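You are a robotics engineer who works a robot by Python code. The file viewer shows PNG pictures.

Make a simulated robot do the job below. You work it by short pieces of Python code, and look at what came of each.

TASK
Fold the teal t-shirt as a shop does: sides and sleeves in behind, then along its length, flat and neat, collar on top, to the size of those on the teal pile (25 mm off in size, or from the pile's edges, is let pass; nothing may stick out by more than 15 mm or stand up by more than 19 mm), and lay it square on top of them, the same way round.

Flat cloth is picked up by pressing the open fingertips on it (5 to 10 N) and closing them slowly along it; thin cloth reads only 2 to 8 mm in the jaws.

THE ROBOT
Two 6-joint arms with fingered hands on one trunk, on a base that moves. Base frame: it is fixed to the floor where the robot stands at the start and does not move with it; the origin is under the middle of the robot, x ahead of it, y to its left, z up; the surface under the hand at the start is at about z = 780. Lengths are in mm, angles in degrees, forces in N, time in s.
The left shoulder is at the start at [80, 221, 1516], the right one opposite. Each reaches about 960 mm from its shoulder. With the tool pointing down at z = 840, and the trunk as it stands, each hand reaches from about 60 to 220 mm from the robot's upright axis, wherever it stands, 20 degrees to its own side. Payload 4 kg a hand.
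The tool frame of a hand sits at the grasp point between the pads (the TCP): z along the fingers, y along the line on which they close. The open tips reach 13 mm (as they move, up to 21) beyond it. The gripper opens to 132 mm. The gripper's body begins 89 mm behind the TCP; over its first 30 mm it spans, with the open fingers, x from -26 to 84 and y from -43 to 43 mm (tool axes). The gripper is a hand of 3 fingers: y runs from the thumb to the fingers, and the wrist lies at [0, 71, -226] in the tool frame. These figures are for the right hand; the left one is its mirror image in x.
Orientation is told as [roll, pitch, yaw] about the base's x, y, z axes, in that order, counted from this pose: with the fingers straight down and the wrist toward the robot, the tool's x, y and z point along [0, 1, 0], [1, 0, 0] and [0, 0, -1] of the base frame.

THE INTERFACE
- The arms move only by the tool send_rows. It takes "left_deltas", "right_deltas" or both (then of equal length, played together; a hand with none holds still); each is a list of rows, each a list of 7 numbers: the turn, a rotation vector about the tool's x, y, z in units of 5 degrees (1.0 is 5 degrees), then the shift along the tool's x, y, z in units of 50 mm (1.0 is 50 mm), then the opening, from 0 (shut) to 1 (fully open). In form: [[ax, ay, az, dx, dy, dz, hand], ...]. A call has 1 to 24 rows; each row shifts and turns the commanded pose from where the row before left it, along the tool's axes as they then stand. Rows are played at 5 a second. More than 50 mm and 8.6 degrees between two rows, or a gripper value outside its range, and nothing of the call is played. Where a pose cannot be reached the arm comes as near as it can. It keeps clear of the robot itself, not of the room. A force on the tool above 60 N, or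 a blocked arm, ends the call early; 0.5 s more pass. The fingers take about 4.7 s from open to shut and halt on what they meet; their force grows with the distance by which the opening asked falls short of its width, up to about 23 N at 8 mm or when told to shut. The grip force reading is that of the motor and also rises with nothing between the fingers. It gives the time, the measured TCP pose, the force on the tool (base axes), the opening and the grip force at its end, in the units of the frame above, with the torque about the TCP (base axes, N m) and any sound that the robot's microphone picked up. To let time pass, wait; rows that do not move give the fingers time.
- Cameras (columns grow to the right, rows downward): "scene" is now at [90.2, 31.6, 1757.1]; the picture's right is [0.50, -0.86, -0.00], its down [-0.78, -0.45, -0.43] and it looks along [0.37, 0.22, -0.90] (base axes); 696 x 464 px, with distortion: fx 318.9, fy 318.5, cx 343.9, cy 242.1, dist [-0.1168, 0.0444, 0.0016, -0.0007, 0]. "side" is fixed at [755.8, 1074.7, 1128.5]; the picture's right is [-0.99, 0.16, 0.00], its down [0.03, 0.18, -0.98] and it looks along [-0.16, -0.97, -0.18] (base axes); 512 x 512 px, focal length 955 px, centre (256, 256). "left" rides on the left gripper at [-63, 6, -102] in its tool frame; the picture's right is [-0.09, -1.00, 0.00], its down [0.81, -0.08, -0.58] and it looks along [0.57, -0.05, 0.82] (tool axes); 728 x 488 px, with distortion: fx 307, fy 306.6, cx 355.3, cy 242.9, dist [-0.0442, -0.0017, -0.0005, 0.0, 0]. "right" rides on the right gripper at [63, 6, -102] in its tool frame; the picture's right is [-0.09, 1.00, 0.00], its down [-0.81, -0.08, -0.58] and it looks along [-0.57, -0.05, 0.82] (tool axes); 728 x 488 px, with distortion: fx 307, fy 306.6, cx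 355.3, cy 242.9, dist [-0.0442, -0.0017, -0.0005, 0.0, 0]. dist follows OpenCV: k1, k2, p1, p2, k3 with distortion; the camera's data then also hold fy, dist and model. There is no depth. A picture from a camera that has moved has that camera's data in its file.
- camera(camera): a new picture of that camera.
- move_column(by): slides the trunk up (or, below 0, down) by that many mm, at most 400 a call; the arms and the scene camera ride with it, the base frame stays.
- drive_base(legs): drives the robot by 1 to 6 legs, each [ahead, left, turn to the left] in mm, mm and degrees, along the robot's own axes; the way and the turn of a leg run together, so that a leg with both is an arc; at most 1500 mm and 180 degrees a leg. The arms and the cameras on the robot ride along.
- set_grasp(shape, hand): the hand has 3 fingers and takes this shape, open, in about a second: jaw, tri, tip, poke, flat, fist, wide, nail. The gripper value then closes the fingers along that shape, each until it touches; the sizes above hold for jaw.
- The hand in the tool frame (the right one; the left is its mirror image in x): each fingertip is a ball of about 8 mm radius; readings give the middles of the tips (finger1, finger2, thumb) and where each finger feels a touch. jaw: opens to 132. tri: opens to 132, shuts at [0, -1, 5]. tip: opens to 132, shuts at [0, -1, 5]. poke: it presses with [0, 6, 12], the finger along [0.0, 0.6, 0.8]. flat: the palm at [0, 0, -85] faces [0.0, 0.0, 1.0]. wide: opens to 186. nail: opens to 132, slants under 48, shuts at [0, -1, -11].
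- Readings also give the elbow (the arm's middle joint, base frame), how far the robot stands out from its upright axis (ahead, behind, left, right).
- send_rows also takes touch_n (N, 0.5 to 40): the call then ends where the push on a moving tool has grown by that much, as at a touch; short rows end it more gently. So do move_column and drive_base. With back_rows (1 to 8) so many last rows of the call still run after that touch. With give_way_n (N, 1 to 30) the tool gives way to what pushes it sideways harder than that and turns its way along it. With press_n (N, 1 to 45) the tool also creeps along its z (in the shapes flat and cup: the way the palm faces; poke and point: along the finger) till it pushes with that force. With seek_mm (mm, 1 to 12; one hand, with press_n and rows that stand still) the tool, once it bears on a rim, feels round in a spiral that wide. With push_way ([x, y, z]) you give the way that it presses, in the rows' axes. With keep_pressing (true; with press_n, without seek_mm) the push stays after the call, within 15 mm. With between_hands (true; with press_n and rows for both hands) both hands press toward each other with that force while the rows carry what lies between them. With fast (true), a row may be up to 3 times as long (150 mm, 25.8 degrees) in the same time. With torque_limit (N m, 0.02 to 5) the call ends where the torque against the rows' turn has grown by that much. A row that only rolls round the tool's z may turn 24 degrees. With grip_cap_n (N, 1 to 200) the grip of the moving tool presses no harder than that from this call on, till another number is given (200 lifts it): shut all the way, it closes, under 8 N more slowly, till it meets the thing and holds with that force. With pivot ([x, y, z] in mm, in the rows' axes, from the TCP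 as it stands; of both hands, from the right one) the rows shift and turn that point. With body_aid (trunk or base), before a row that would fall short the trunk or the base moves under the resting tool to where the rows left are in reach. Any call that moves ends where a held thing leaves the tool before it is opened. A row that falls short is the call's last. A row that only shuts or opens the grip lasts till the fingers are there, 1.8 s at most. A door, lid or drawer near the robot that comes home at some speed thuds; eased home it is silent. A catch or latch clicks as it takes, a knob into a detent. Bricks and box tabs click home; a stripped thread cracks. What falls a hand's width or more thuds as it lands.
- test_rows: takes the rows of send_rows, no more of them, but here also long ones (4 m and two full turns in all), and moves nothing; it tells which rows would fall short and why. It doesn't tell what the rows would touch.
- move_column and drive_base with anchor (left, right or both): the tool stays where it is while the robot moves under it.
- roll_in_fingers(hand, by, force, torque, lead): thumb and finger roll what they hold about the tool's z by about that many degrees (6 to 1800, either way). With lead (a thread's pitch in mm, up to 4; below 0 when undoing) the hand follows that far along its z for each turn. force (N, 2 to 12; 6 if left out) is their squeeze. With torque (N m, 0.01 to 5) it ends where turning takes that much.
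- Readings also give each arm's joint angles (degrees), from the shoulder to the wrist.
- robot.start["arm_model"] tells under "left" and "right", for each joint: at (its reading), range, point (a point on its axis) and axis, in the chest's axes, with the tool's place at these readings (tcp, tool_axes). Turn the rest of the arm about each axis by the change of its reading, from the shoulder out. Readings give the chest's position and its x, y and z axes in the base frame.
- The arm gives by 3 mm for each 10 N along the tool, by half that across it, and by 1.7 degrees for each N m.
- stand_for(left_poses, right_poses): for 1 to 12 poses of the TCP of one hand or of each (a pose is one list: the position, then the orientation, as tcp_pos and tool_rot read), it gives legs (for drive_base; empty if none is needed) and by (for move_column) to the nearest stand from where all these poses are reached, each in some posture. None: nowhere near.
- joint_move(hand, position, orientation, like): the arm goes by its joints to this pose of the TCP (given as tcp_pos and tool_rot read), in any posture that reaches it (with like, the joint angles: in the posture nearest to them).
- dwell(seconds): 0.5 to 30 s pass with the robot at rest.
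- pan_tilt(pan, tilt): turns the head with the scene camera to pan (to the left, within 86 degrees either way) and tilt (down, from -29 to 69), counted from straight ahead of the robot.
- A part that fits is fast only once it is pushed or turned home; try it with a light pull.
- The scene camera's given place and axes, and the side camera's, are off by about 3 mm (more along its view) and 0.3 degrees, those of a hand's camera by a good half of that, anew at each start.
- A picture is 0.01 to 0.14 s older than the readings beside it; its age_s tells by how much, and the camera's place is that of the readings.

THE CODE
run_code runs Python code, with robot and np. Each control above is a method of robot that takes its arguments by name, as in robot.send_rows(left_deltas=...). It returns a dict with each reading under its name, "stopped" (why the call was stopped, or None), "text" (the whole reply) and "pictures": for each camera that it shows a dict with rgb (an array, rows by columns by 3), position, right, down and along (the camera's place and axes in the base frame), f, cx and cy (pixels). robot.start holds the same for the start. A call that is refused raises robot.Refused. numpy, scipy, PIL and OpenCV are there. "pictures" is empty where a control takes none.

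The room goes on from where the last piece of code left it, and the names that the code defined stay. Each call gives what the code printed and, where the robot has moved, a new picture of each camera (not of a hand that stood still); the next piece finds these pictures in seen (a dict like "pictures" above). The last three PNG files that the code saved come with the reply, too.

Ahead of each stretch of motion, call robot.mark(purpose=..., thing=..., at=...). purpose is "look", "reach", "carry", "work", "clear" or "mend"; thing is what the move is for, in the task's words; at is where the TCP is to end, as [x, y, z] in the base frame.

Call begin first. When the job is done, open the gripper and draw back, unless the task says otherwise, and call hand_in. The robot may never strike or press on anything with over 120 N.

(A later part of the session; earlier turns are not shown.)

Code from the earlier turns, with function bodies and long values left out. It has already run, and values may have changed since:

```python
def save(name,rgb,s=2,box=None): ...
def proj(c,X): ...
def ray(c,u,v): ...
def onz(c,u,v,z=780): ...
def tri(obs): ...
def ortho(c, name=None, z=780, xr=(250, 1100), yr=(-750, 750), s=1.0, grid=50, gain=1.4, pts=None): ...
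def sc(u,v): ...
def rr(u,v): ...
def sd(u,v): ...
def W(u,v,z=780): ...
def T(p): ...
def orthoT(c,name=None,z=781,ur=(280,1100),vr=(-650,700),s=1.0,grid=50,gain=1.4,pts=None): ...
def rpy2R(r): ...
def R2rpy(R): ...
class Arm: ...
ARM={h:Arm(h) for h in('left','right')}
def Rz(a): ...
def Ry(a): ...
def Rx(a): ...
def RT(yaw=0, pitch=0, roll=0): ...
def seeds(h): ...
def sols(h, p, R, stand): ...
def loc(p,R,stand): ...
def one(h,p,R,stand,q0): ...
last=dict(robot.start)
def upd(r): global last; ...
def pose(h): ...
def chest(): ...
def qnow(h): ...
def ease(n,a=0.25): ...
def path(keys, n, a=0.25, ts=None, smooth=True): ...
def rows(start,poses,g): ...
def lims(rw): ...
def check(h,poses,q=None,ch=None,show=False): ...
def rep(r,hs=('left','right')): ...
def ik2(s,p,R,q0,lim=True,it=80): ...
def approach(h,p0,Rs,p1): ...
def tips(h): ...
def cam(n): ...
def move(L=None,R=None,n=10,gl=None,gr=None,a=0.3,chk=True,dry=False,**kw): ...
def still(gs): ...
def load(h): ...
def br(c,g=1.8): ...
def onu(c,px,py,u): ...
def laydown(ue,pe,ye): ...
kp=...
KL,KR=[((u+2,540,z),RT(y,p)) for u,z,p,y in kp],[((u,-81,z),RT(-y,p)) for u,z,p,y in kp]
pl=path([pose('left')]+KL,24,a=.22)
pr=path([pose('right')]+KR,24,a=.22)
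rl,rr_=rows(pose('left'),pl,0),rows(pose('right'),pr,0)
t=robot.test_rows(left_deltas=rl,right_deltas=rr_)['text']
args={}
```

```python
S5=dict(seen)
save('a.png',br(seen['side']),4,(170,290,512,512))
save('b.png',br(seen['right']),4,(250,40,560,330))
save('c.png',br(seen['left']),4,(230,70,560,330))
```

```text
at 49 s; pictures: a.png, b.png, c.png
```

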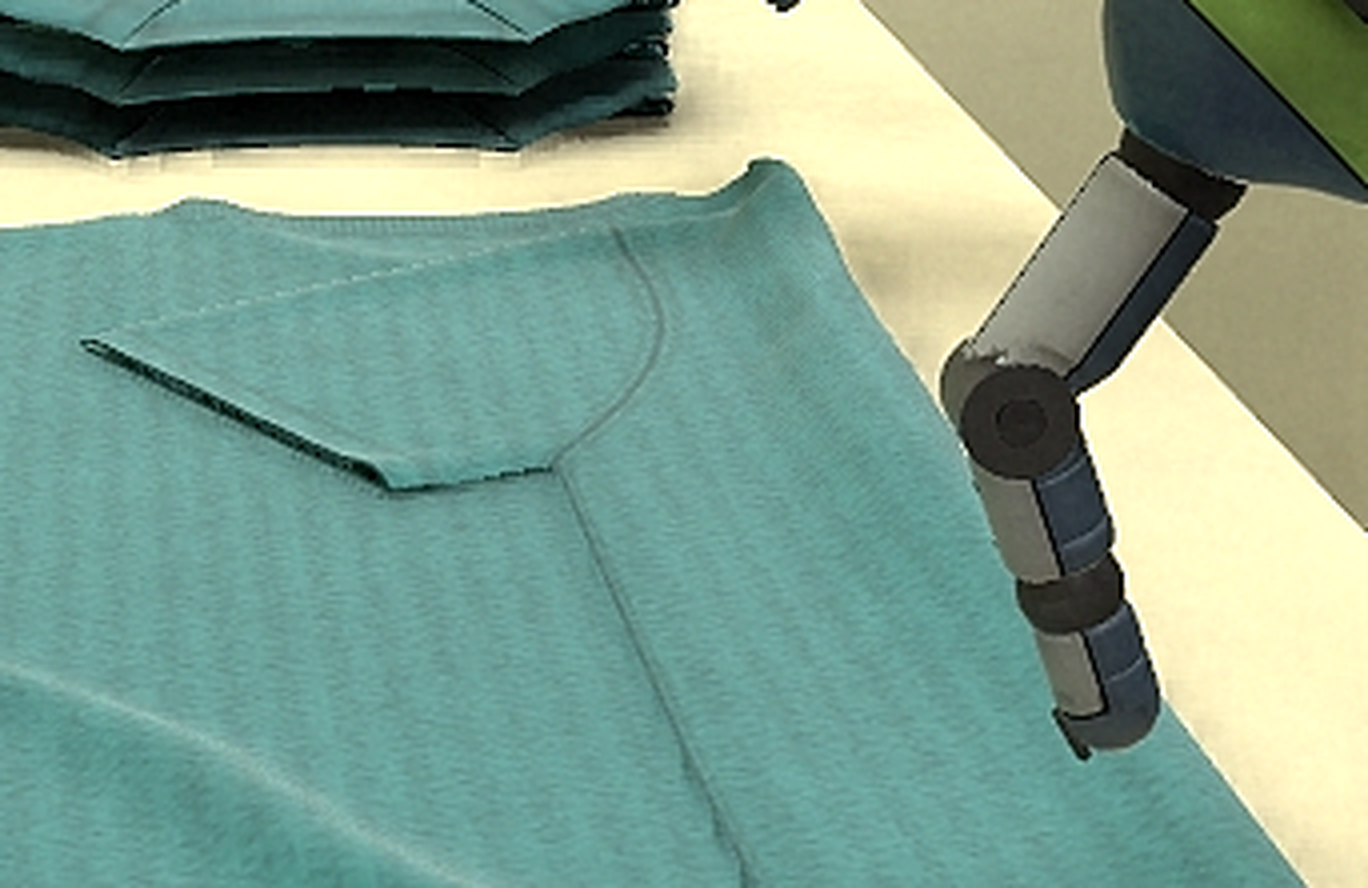

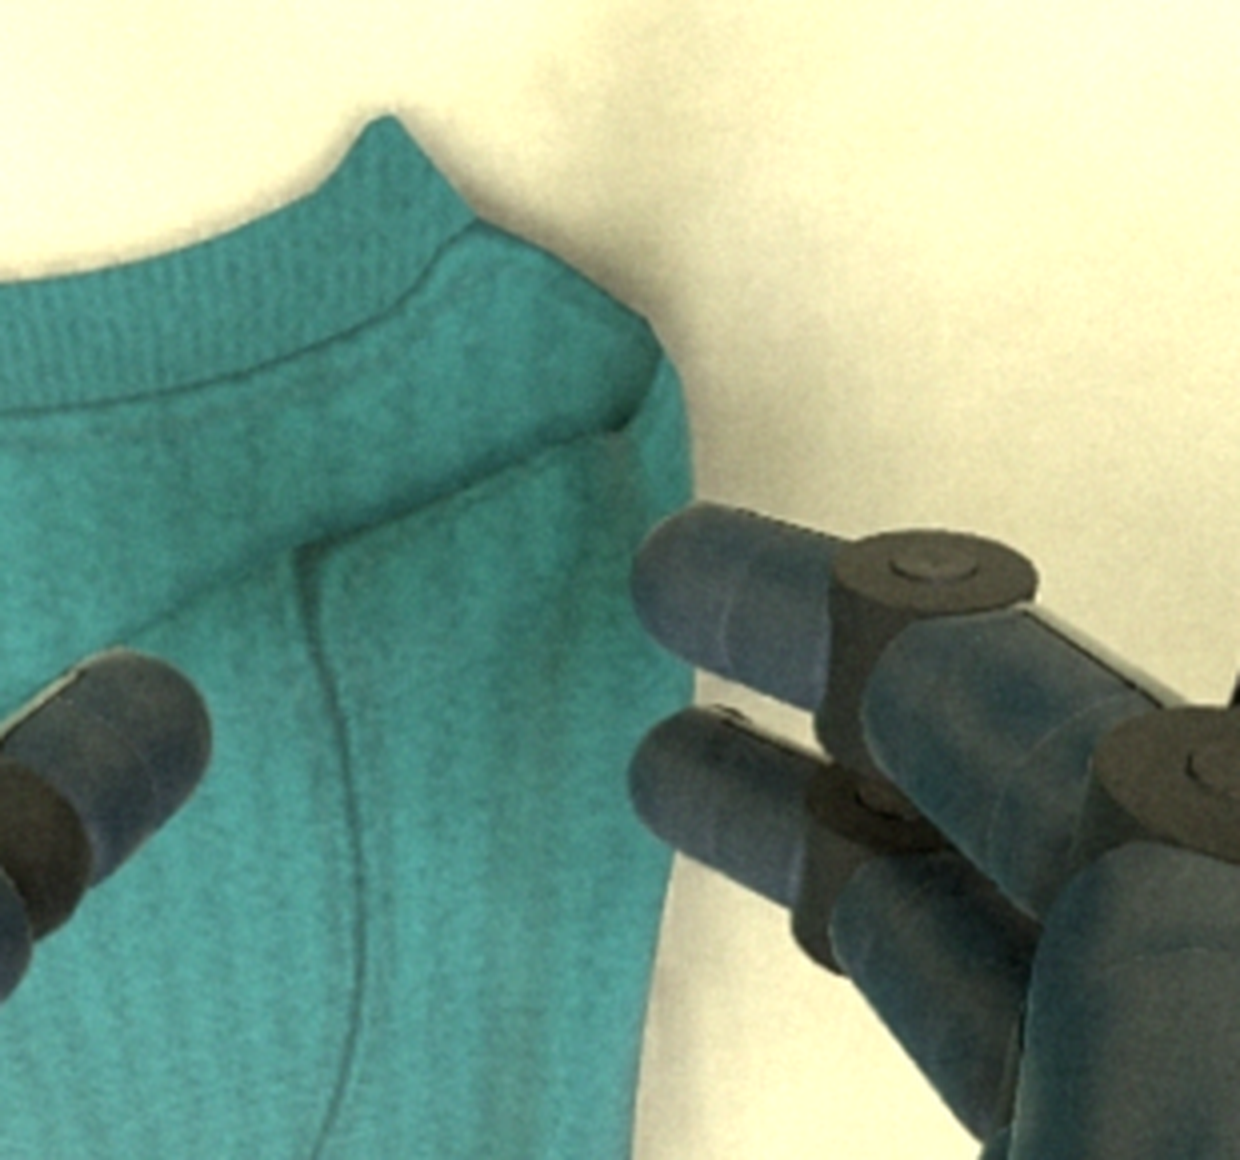

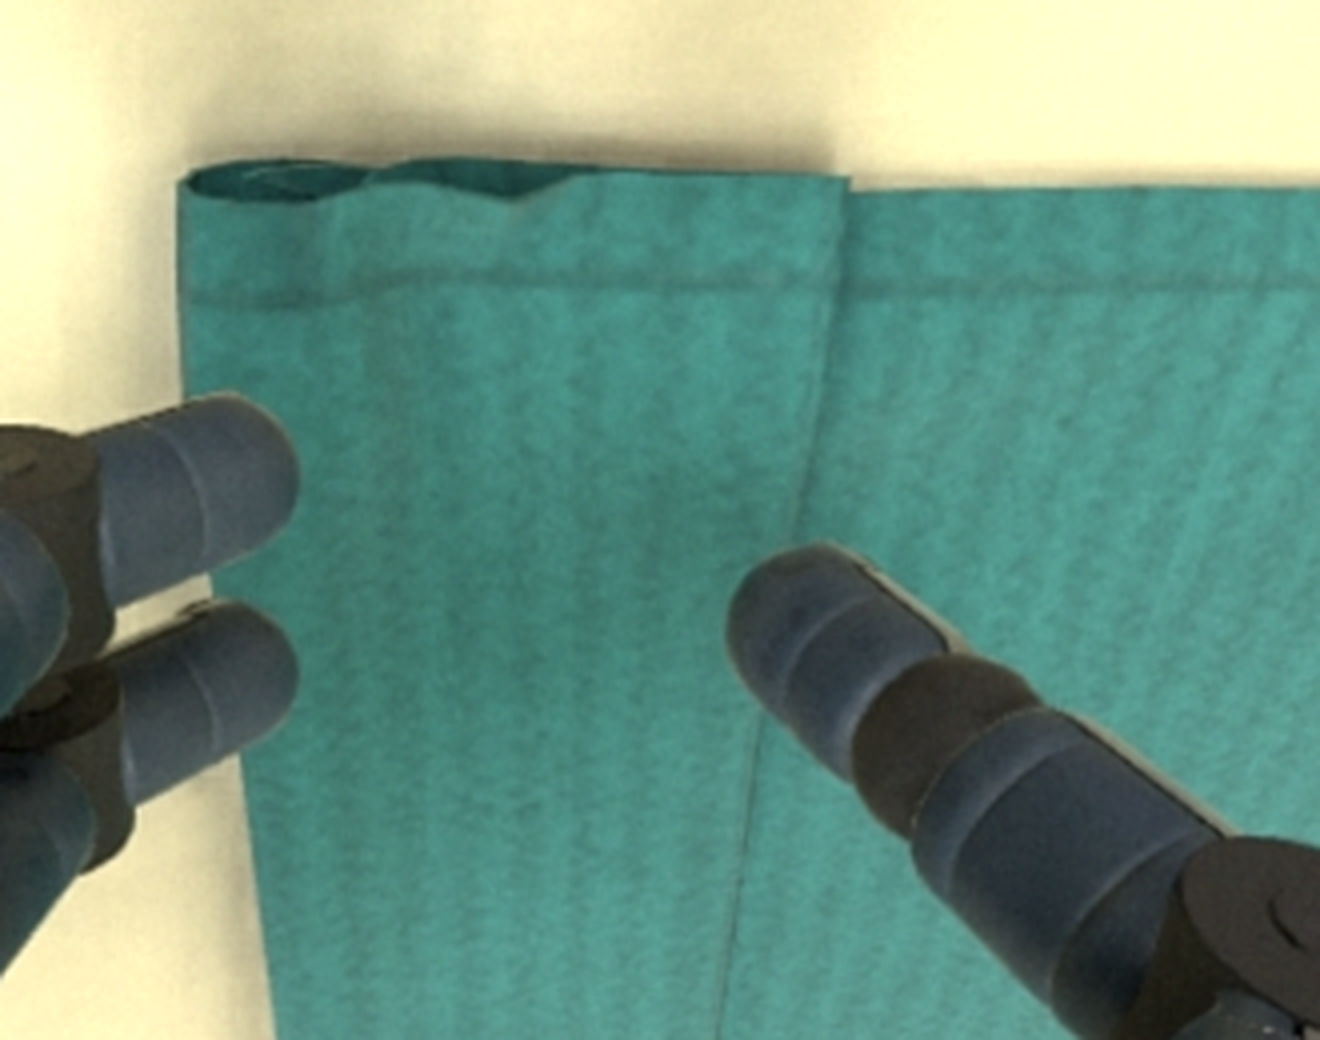

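```python
c,sdc,rc,lc=S5['scene'],S5['side'],S5['right'],S5['left']
def tt(n,o): X,e=tri(o); print(n,T(X),e)
tt('peak',[(sdc,361.5,329.3),(rc,415,126)])
tt('near collar tip',[(rc,346.5,68.5),(sdc,327,338)])
tt('far collar tip',[(rc,111,78),(sdc,219,339.5),(c,479,257)])
tt('sleeve1 tip',[(sdc,190.5,376),(rc,250+0,0)]) if 0 else None
for n,p in dict(sl1tip=(190.5,376),sl1low=(268,412),armpit1=(308,407),armpit2=(68,415),sl2low=(19,421),wr1=(110,438),wr2=(200,465),wr3=(270,500)).items(): print(n,T(onz(sdc,*p,786)))
for z in(782,792,802): print(z,'hem fold',T(onz(lc,274.5,115,z)),'flap corner',T(onz(lc,442,114,z)),'scene fold',T(onz(c,211,329,z)),T(onz(c,345,327.5,z)),T(onz(c,470,326,z)))
tt('flap corner',[(lc,442,114),(c,216.5,290)])
tt('hem fold corner',[(lc,274.5,115),(c,210.5,329)])
orthoT(lc,'a.png',z=790,ur=(350,850),vr=(100,620),s=2);orthoT(rc,'b.png',z=788,ur=(350,950),vr=(-200,300),s=2)
save('c.png',br(c,2.2),4,(195,165,505,345))
```

```text
peak [ 422.5 -103.3  800.6] [array([-1. ,  0.1]), array([2.4, 0.4])]
near collar tip [ 463.5 -131.4  781.8] [array([-0.5, -0.1]), array([0.2, 0. ])]
far collar tip [ 613.2 -135.6  783.5] [array([-2., -4.]), array([-0.3, -1.3]), array([-1.2,  0.5])]
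sl1tip [653.4  42.1 786. ]
sl1low [572.7 175.  786. ]
armpit1 [528.4 162.4 786. ]
armpit2 [782.7 168.4 786. ]
sl2low [830.9 182.9 786. ]
wr1 [733.8 238.3 786. ]
wr2 [647.  312.4 786. ]
wr3 [590.1 391.3 786. ]
782 hem fold [411.1 558.9 782. ] flap corner [514.9 561.7 782. ] scene fold [412.9 554.6 782. ] [420.1 231.2 782. ] [420.1 -72.2 782. ]
792 hem fold [412.5 561.1 792. ] flap corner [511.  563.8 792. ] scene fold [409.6 550.3 792. ] [416.7 231.2 792. ] [416.7 -68.  792. ]
802 hem fold [413.9 563.4 802. ] flap corner [507.2 565.9 802. ] scene fold [406.3 546.  802. ] [413.3 231.3 802. ] [413.3 -63.9 802. ]
flap corner [514.9 561.9 784. ] [array([1.2, 0.3]), array([-0.1,  0.3])]
hem fold corner [412.1 557.6 780.3] [array([2.4, 1.7]), array([-0.5,  0.5])]
at 49 s; pictures: a.png, b.png, c.png
```

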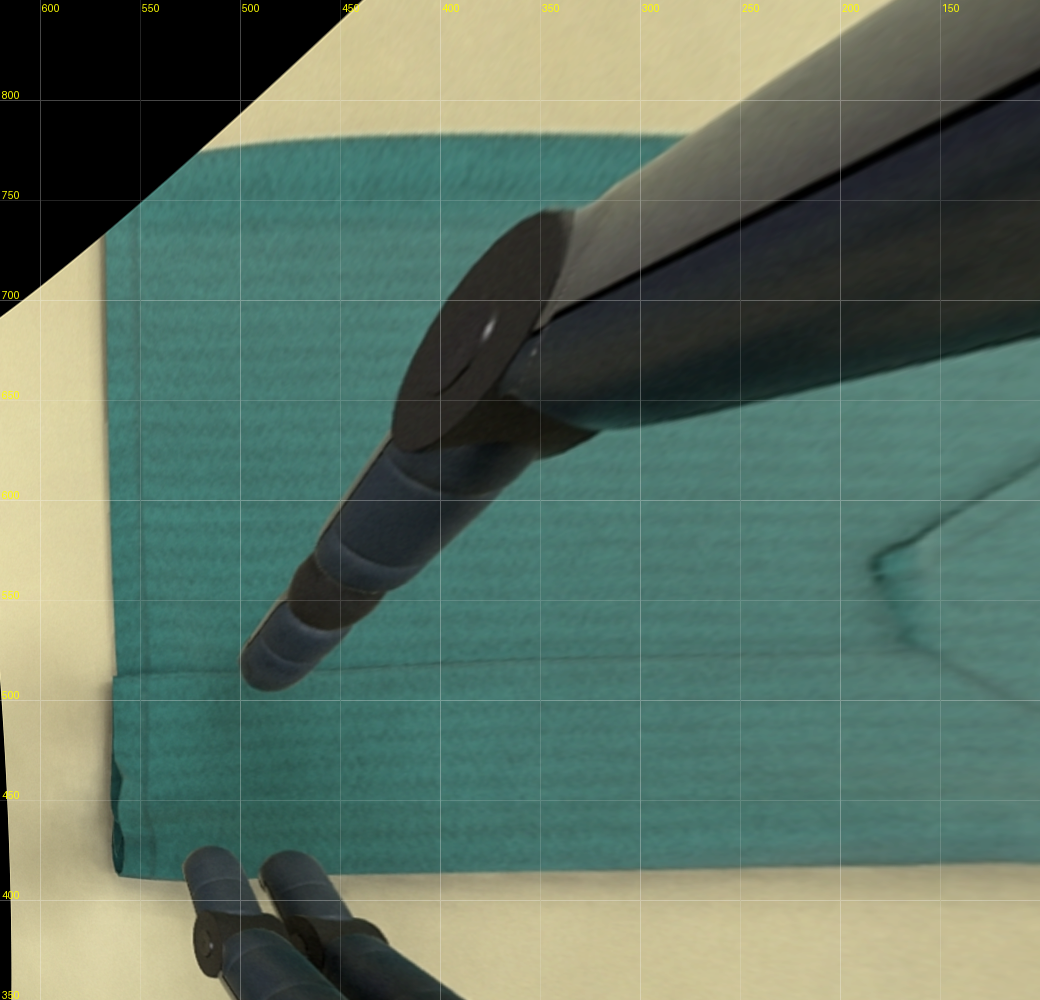

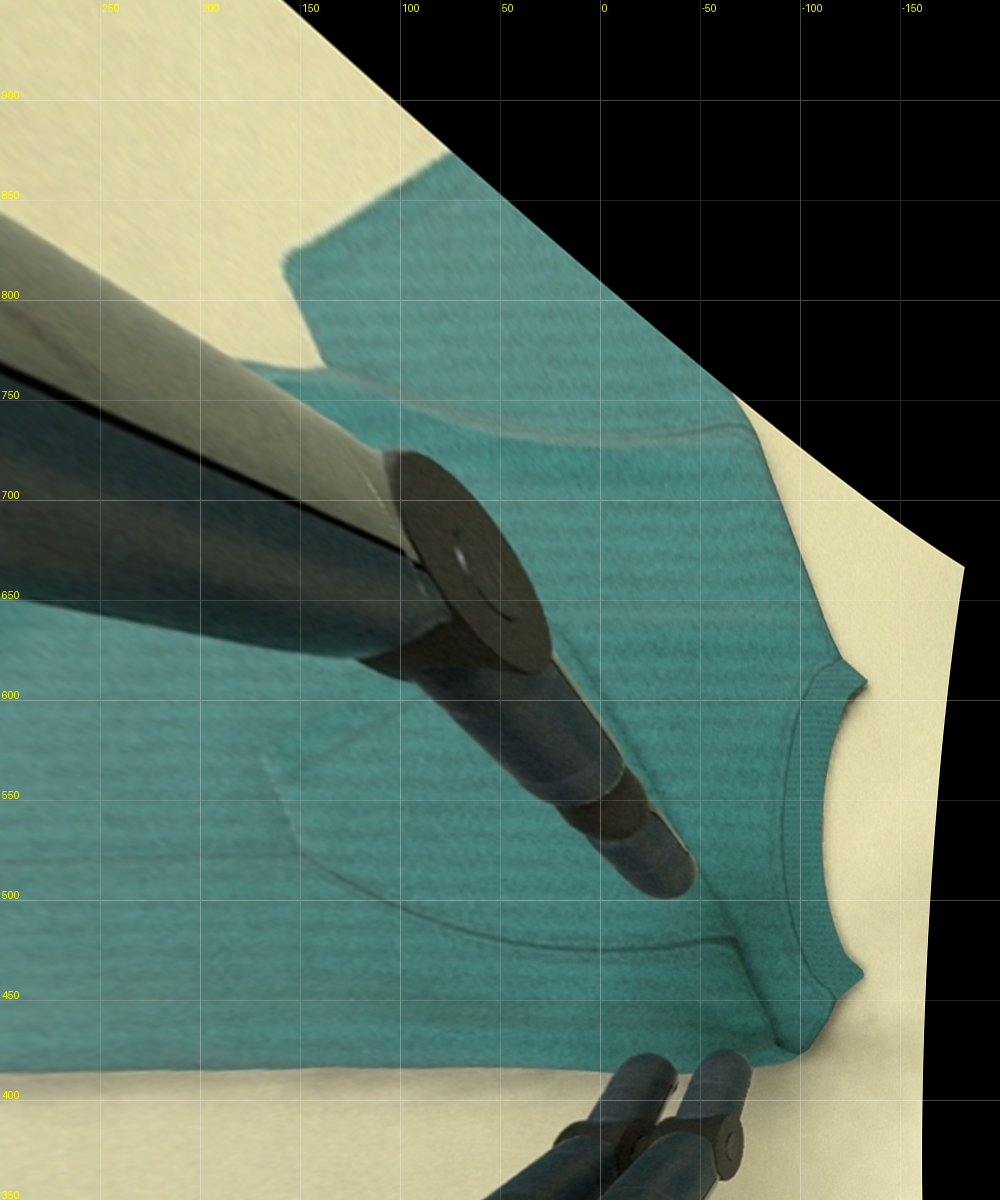

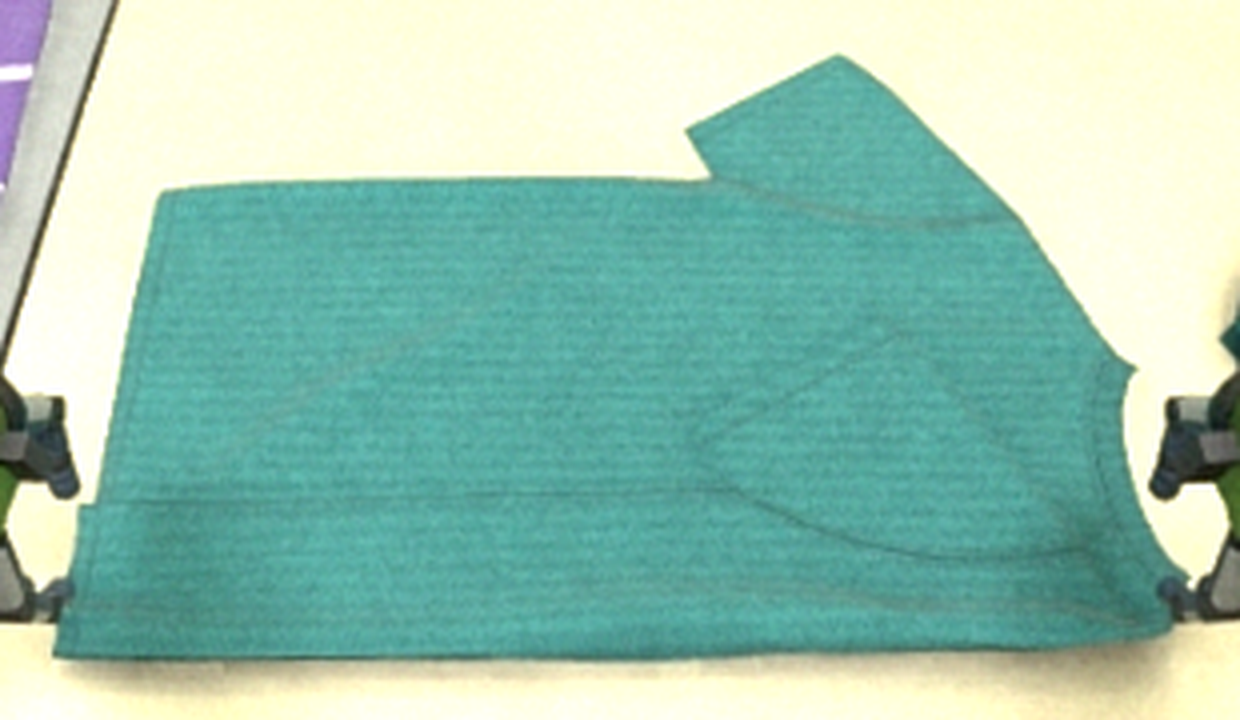

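```python
for y in(-160,-165,-170):
    check('right',path([pose('right'),((700,-10,900),RT(y,-5)),((877,43,850),RT(y,0)),((877,43,794),RT(y,1))],30))
check('left',path([pose('left'),((748,533,850),RT(174,0)),((748,533,794),RT(174,1))],30))
move(L=[((640,535,875),RT(175,-3)),((748,533,850),RT(174,0)),((748,533,794),RT(174,1))],R=[((700,-10,900),RT(-165,-5)),((877,43,850),RT(-163,0)),((877,43,794),RT(-163,1))],n=24,gl=.27,gr=.27,dry=True)
```

```text
right err 0.0 margin 3.0 max dq 8.0 end q [ -1.  56.  28.  17. -48. 154.]
right err 0.0 margin 3.0 max dq 8.0 end q [ -1.  55.  30.  12. -48. 161.]
right err 0.0 margin 1.5 max dq 8.0 end q [ -2.  55.  31.   7. -48. 169.]
left err 0.0 margin 2.6 max dq 3.7 end q [  9.  27.  81.  10. -70. 165.]
left err 0.0 margin 2.4 max dq 5.6 end q [  9.  27.  81.  10. -70. 165.]
  lims (np.float64(0.5), np.float64(24.7))
right err 0.0 margin 3.2 max dq 10.5 end q [ -1.  55.  30.  14. -48. 158.]
  lims (np.float64(1.2), np.float64(35.1))
every row is in reach
left fingertips at the last pose, as now bent (base frame): [[765.0, 482.0, 788.0], [760.0, 459.0, 789.0], [822.0, 459.0, 789.0]]
right fingertips at the last pose, as now bent (base frame): [[850.0, -53.0, 791.0], [847.0, -29.0, 791.0], [907.0, -29.0, 791.0]]
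at 49 s; pictures: scene, side
```

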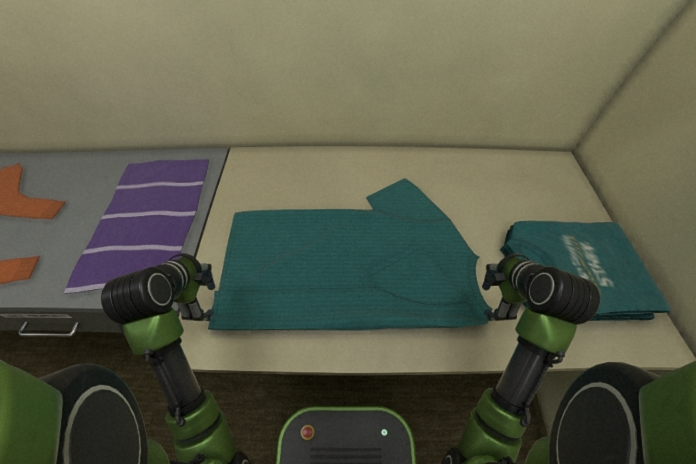

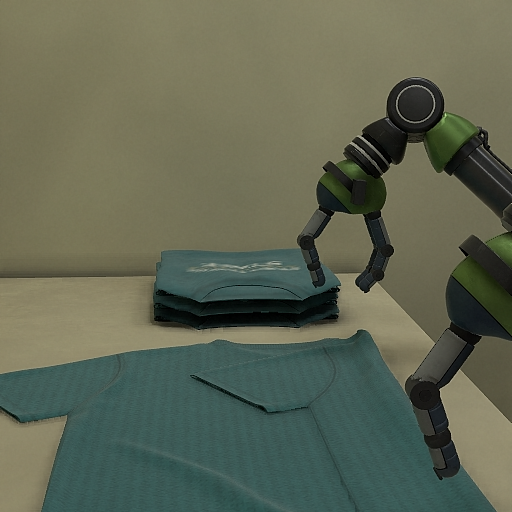

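```python
robot.mark(purpose="reach",thing="teal t-shirt",at=[float(x) for x in W(876,43,795)])
move(L=[((660,535,872),RT(175,-1)),((748,533,828),RT(174,1.1))],R=[((720,0,890),RT(-167,-2)),((876,43,828),RT(-164,1.1))],n=18,gl=.28,gr=.28)
cl,cr=cam('left'),cam('right')
orthoT(cr,'a.png',z=783,ur=(720,980),vr=(-110,200),s=3,grid=25,pts=[[t] for t in tips('right')])
orthoT(cl,'b.png',z=783,ur=(620,880),vr=(350,640),s=3,grid=25,pts=[[t] for t in tips('left')])
print(last['left_ft_torque'],last['right_ft_torque'],tips('left'),tips('right'))
```

```text
left err 0.0 margin 2.6 max dq 5.2 end q [  9.  29.  84.  10. -75. 166.]
  lims (np.float64(0.5), np.float64(22.1))
right err 0.0 margin 3.4 max dq 9.9 end q [ -1.  53.  39.  12. -56. 162.]
  lims (np.float64(1.2), np.float64(32.6))
t 54.0 stopped: None
  left uvz [748.  533.3 827.1] toolz [  -2.    0. -100.] tooly [-99.  11.   2.] F [ 0.7  0.2 -0.9] w 37.7 gf 0.0 q [  9.  28.  85.  10. -75. 166.]
  right uvz [876.   42.  829.6] toolz [  -1.   -0. -100.] tooly [-96. -27.   1.] F [-0.4 -0.2  0.2] w 37.7 gf 0.1 q [ -1.  52.  44.  11. -57. 162.]
[0.0, 0.07, 0.04] [0.03, -0.07, 0.0] [array([723.6, 547.9, 822.5]), array([721.4, 524.4, 822.7]), array([776. , 530.2, 822.9])] [array([853.9,  23.5, 824.7]), array([847.2,  45.5, 825.4]), array([903.4,  49. , 825.5])]
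at 54 s; pictures: scene, right, left, side, a.png, b.png
```

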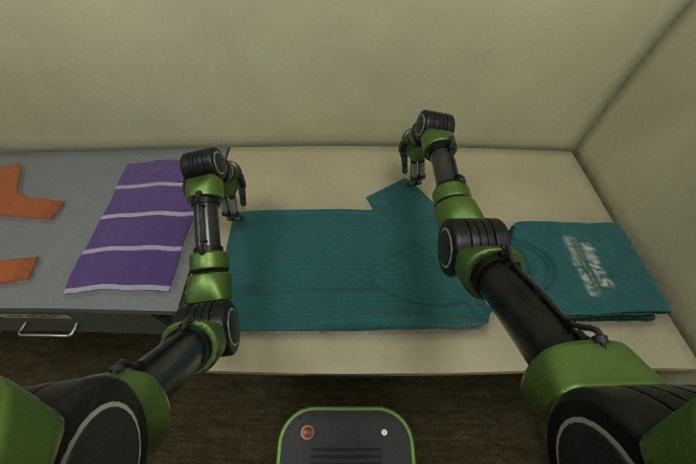

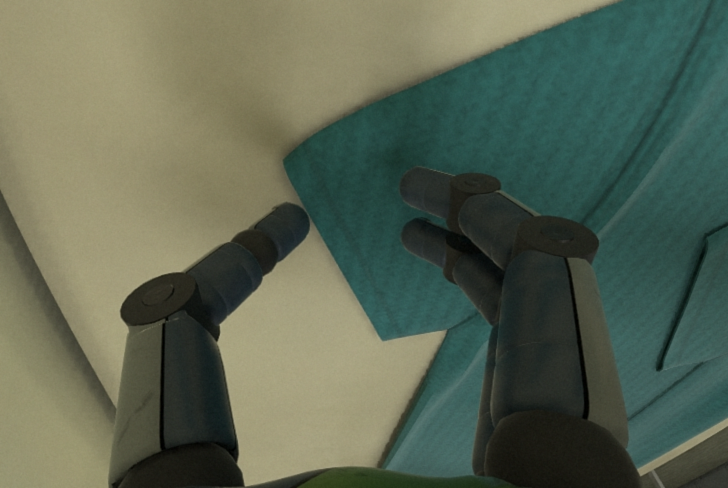

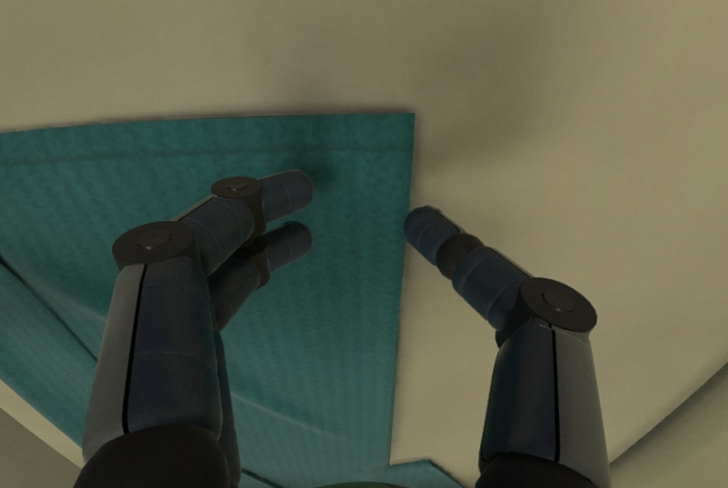

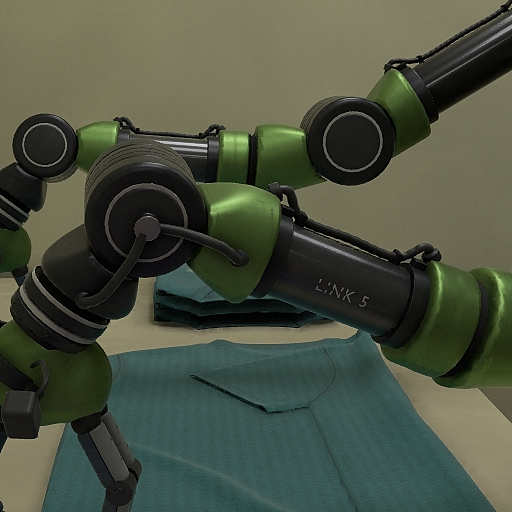

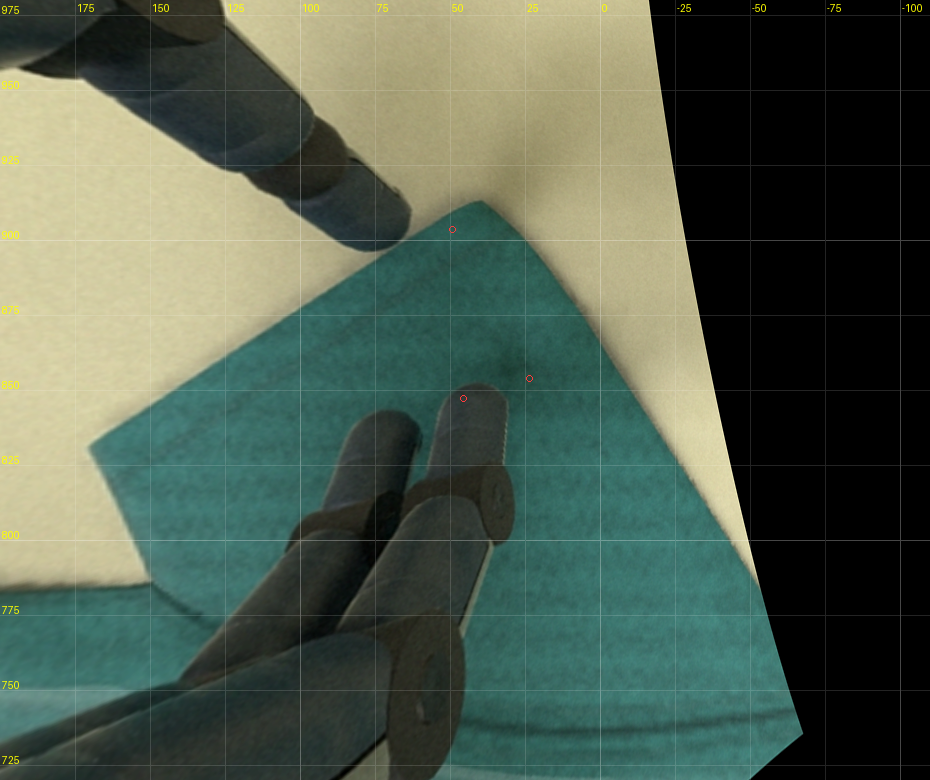

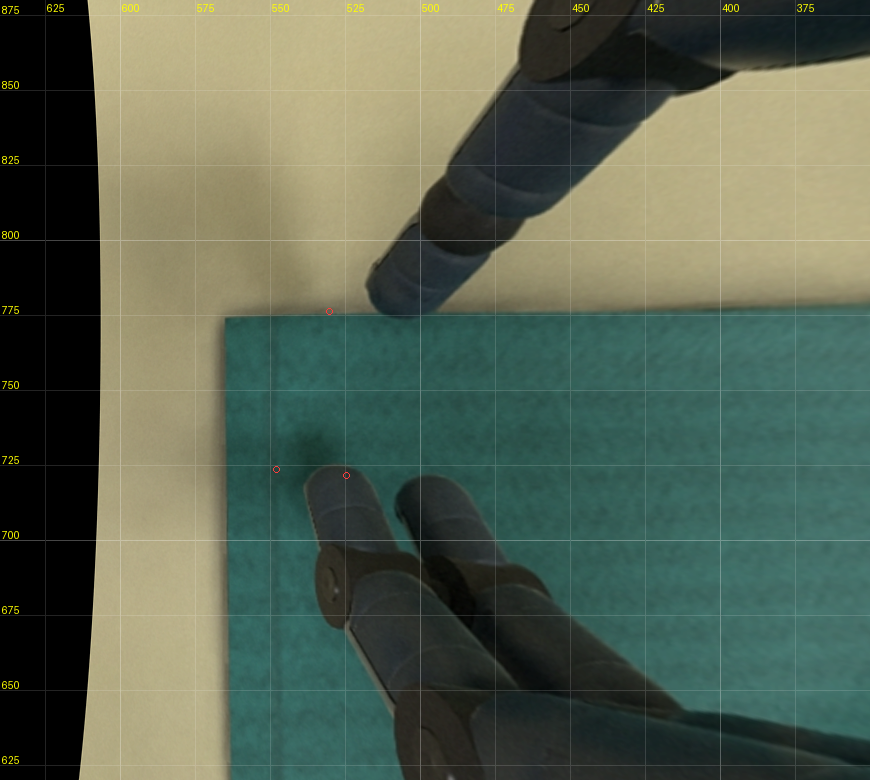

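```python
move(L=[((743,534,798),RT(174,1.1))],R=[((874,41,798.5),RT(-164,1.4))],n=4,gl=.28,gr=.28)
robot.mark(purpose="work",thing="teal t-shirt",at=[float(x) for x in W(858,37,794)])
gs=[.28-.025*k for k in range(1,12)]
rw=still([.28]*5)+[[0,0,0,0,(1.6/50 if k<10 else 0),0,g] for k,g in enumerate(gs)]+still([0,0,0])
r=rep(robot.send_rows(left_deltas=rw,right_deltas=rw,press_n=8)); load('left');load('right')
save('a.png',br(cam('left')),4,(230,90,580,330)); save('b.png',br(cam('right')),4,(200,90,550,330))
orthoT(cam('scene'),'c.png',vr=(-300,700),s=1.3)
```

```text
left err 0.0 margin 6.5 max dq 1.2 end q [  9.  26.  83.  10. -72. 165.]
  lims (np.float64(0.1), np.float64(9.4))
right err 0.0 margin 9.9 max dq 2.5 end q [ -1.  53.  36.  12. -52. 160.]
  lims (np.float64(0.3), np.float64(10.0))
t 55.3 stopped: None
  left uvz [743.3 534.  798.5] toolz [  -2.    0. -100.] tooly [-99.  11.   2.] F [ 0.6  0.8 -0.9] w 37.7 gf 0.0 q [  9.  26.  83.  10. -72. 165.]
  right uvz [874.5  41.2 798.8] toolz [  -2.   -0. -100.] tooly [-96. -28.   2.] F [0.2 0.2 0.3] w 37.7 gf 0.0 q [ -1.  53.  36.  12. -52. 160.]
t 59.2 stopped: None
  left uvz [728.5 535.2 792.3] toolz [  -1.    0. -100.] tooly [-99.  11.   1.] F [ 1.8 -0.3  7.9] w 10.8 gf 23.3 q [ 10.  24.  86.  10. -72. 164.]
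  right uvz [859.5  37.  793.3] toolz [  -2.   -0. -100.] tooly [-96. -28.   2.] F [1.5 1.  7.2] w 8.9 gf 22.9 q [ -0.  49.  43.  12. -54. 160.]
left F tool [ 0.1 -1.8 -7.9] T tool [-121.8   54.3   11. ] load at tool y 15.4 x 6.9
right F tool [-0.6 -1.6 -7.2] T tool [-37.4 -17.3 -10.2] load at tool y 5.2 x -2.4
at 61 s; pictures: scene, right, left, side, a.png, b.png, c.png
```

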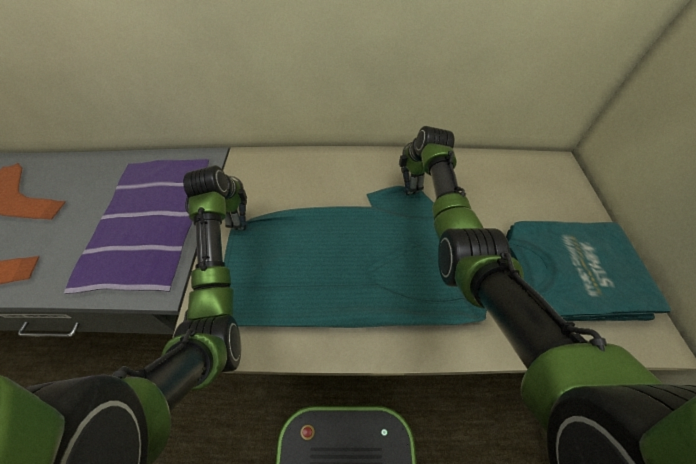

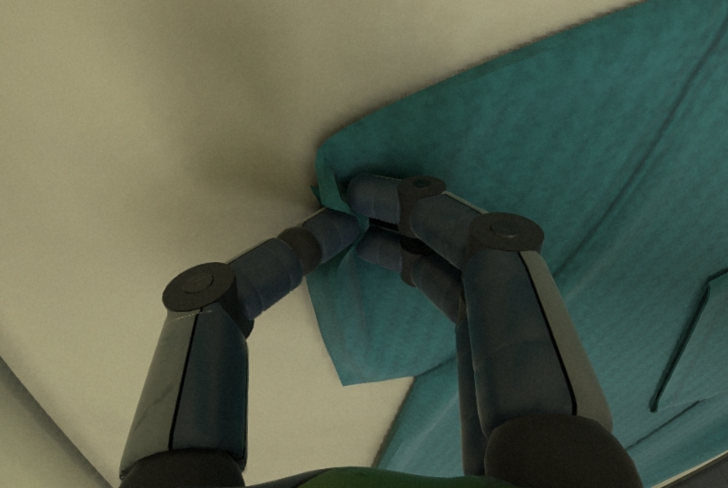

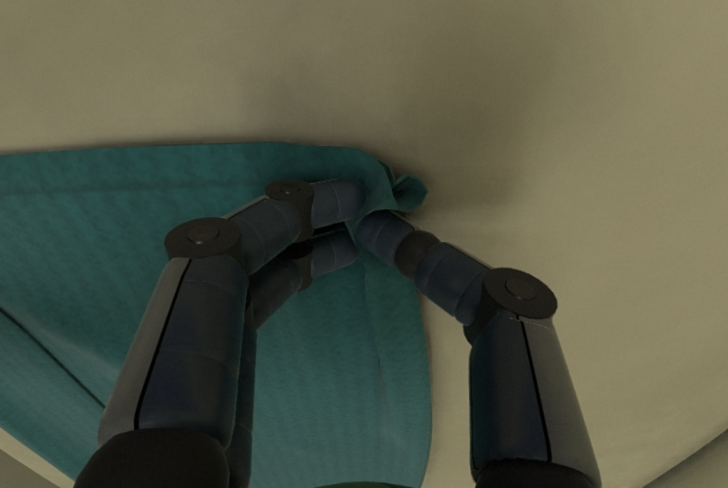

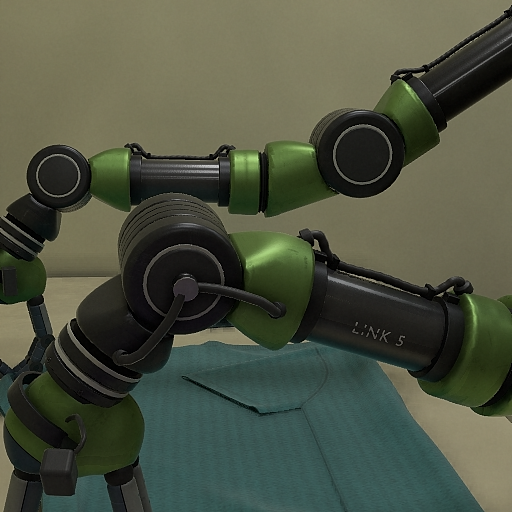

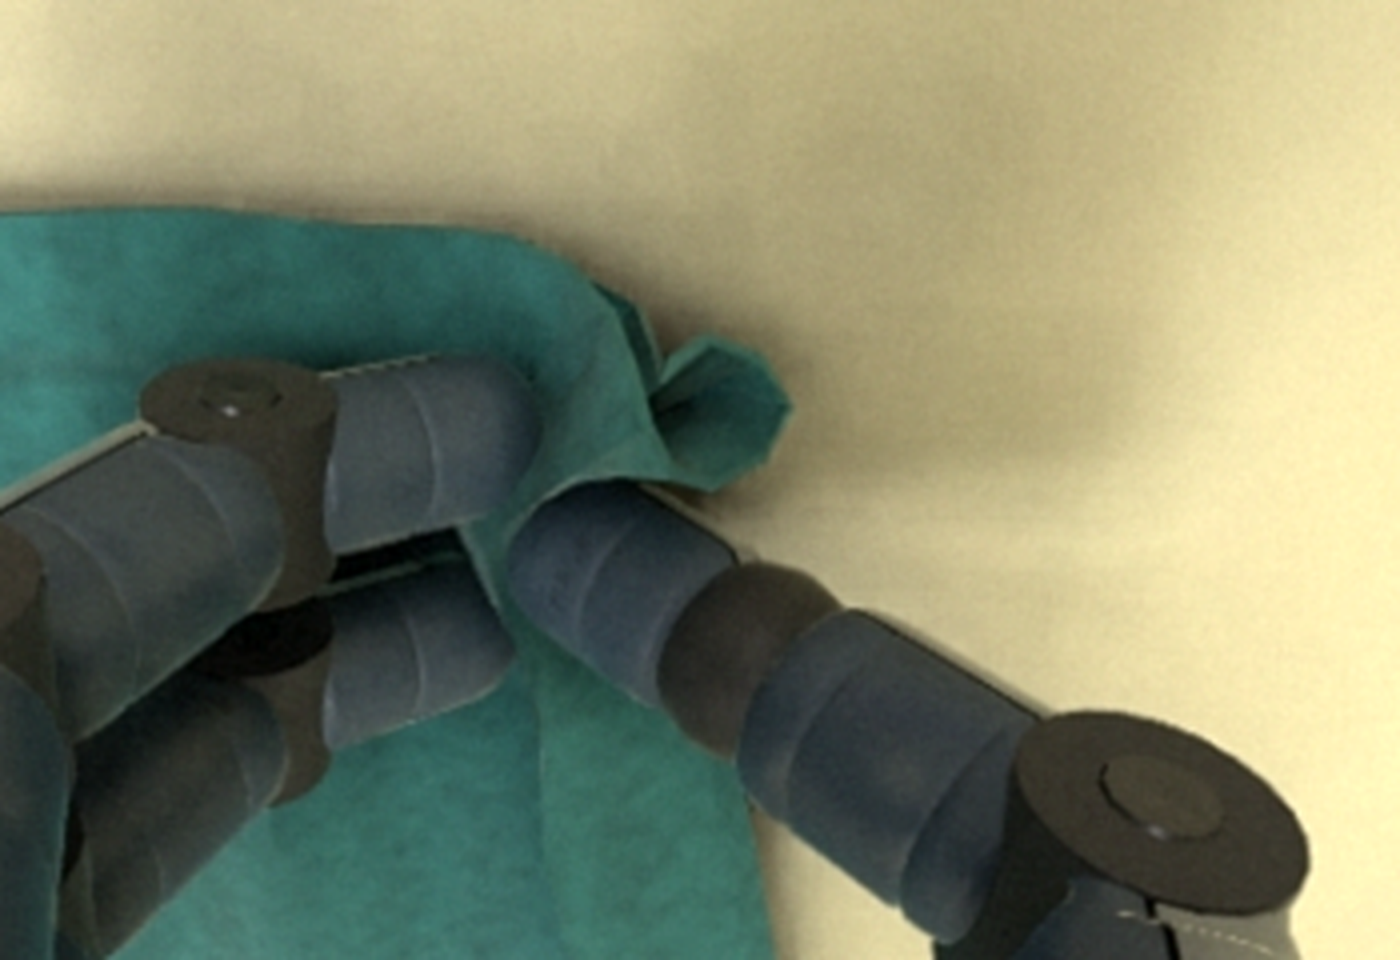

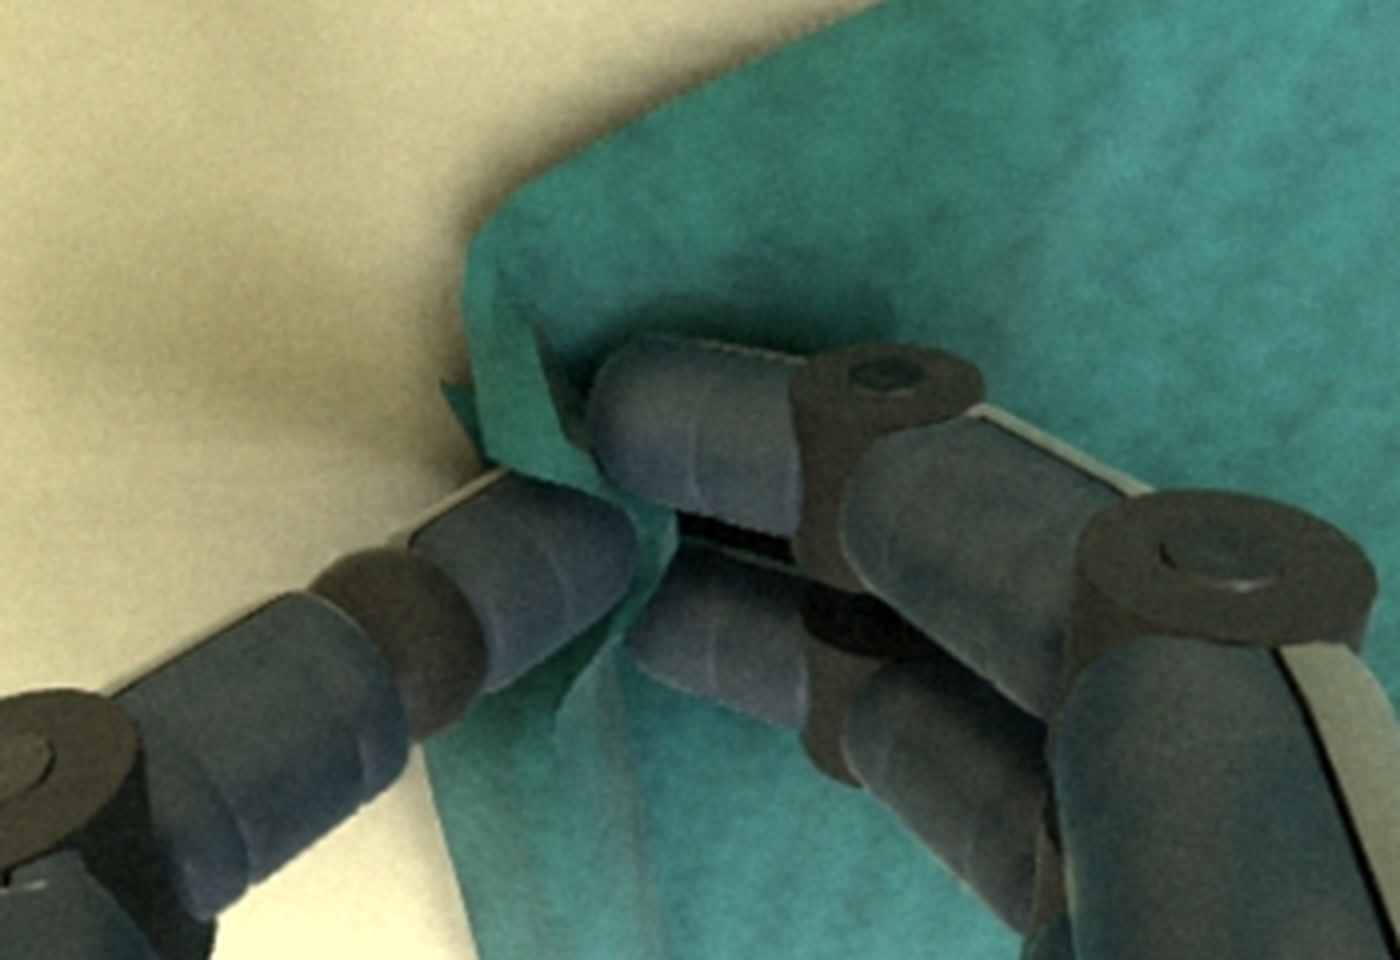

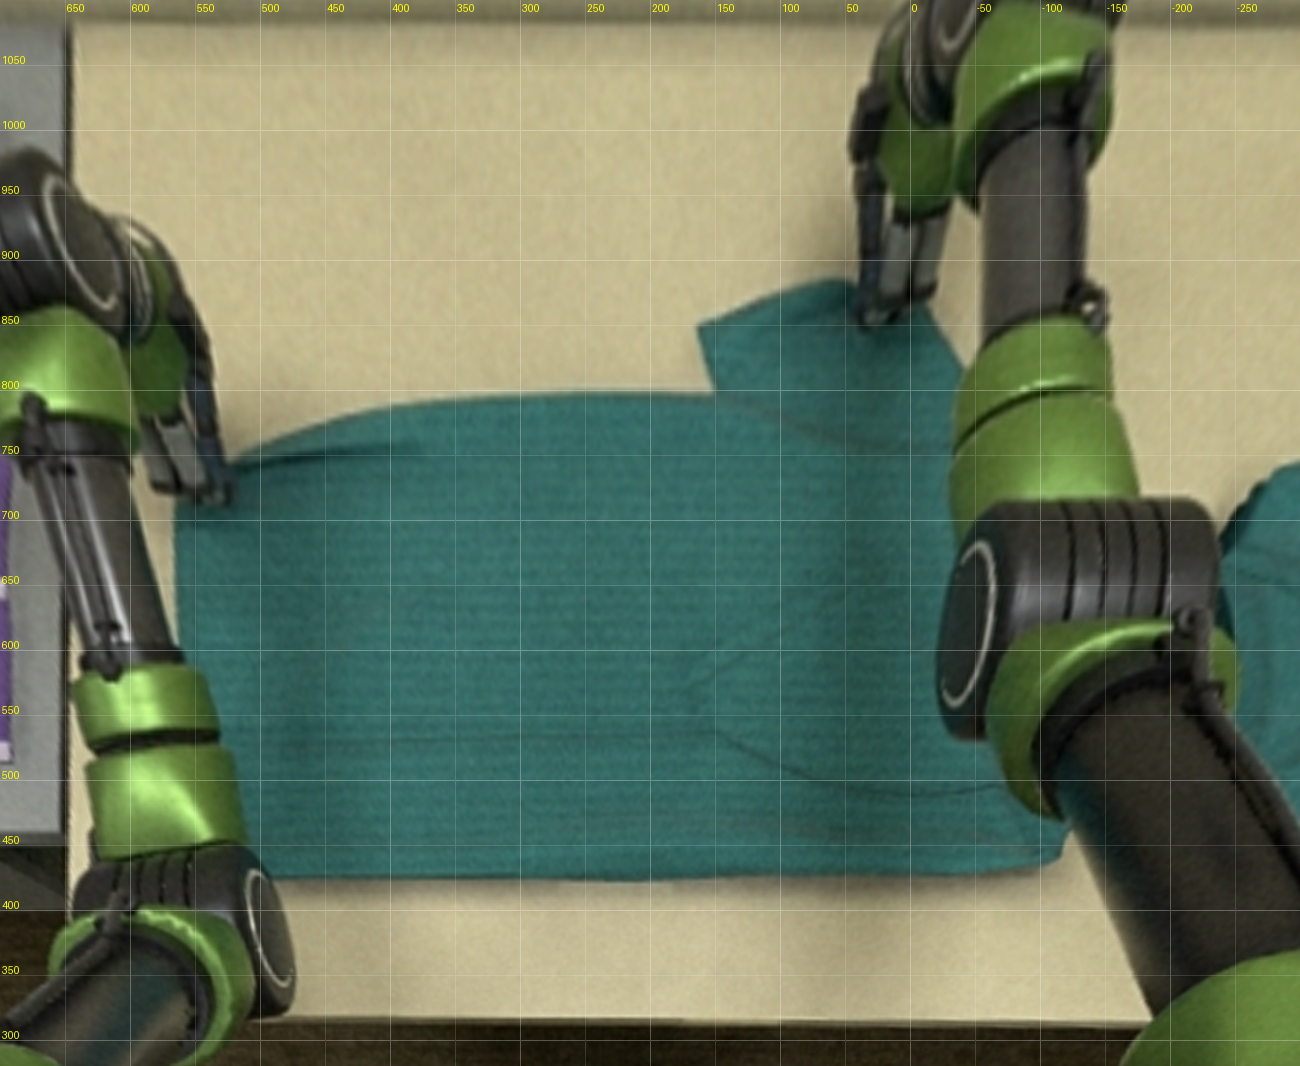

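```python
S6=dict(seen)
KL=[((716,536,816),RT(174,-8)),((684,537,844),RT(174,-24)),((664,537,836),RT(174,-37)),((652,537,816),RT(174,-45))]
KR=[((800,37,878),RT(-165,-8)),((700,36,947),RT(-166,-24)),((602,36,897),RT(-167,-37)),((543,36,820),RT(-168,-45))]
ts=np.array([0,.24,.52,.77,1])
pl=path([pose('left')]+KL,24,a=.2,ts=ts);pr=path([pose('right')]+KR,24,a=.2,ts=ts)
check('left',pl);check('right',pr)
rl,rr_=rows(pose('left'),pl,0),rows(pose('right'),pr,0)
t=robot.test_rows(left_deltas=rl,right_deltas=rr_)['text']; print(t[:400],lims(rr_))
if t.startswith('every row'):
    robot.mark(purpose="work",thing="teal t-shirt",at=[float(x) for x in W(543,36,816)])
    r=rep(robot.send_rows(left_deltas=rl,right_deltas=rr_))
    orthoT(cam('scene'),'a.png',z=788,ur=(300,950),vr=(-250,650),s=1.5)
```

```text
left err 0.0 margin 7.7 max dq 4.2 end q [ 17. -11. 113.  52. -27. 125.]
right err 0.0 margin 5.1 max dq 7.8 end q [ -3. -30. 128.  21. -14. 150.]
every row is in reach
left fingertips at the last pose, as now bent (base frame): [[694.0, 490.0, 807.0], [690.0, 467.0, 805.0], [701.0, 476.0, 816.0]]
right fingertips at the last pose, as now bent (base frame): [[541.0, -26.0, 811.0], [539.0, -2.0, 807.0], [548.0, -12.0, 819.0]] (np.float64(2.8), np.float64(23.4))
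t 69.2 stopped: None
  left uvz [650.5 537.2 810.8] toolz [ 70.  -1. -71.] tooly [-71.  10. -70.] F [ 1.2  0.  -1.8] w 7.9 gf 22.4 q [ 17. -11. 112.  53. -27. 124.]
  right uvz [541.9  35.3 815.1] toolz [ 70.   0. -71.] tooly [-69. -20. -69.] F [-0.4  0.9  2.4] w 7.7 gf 23.0 q [ -2. -30. 127.  23. -13. 148.]
at 69 s; pictures: scene, right, left, side, a.png
```

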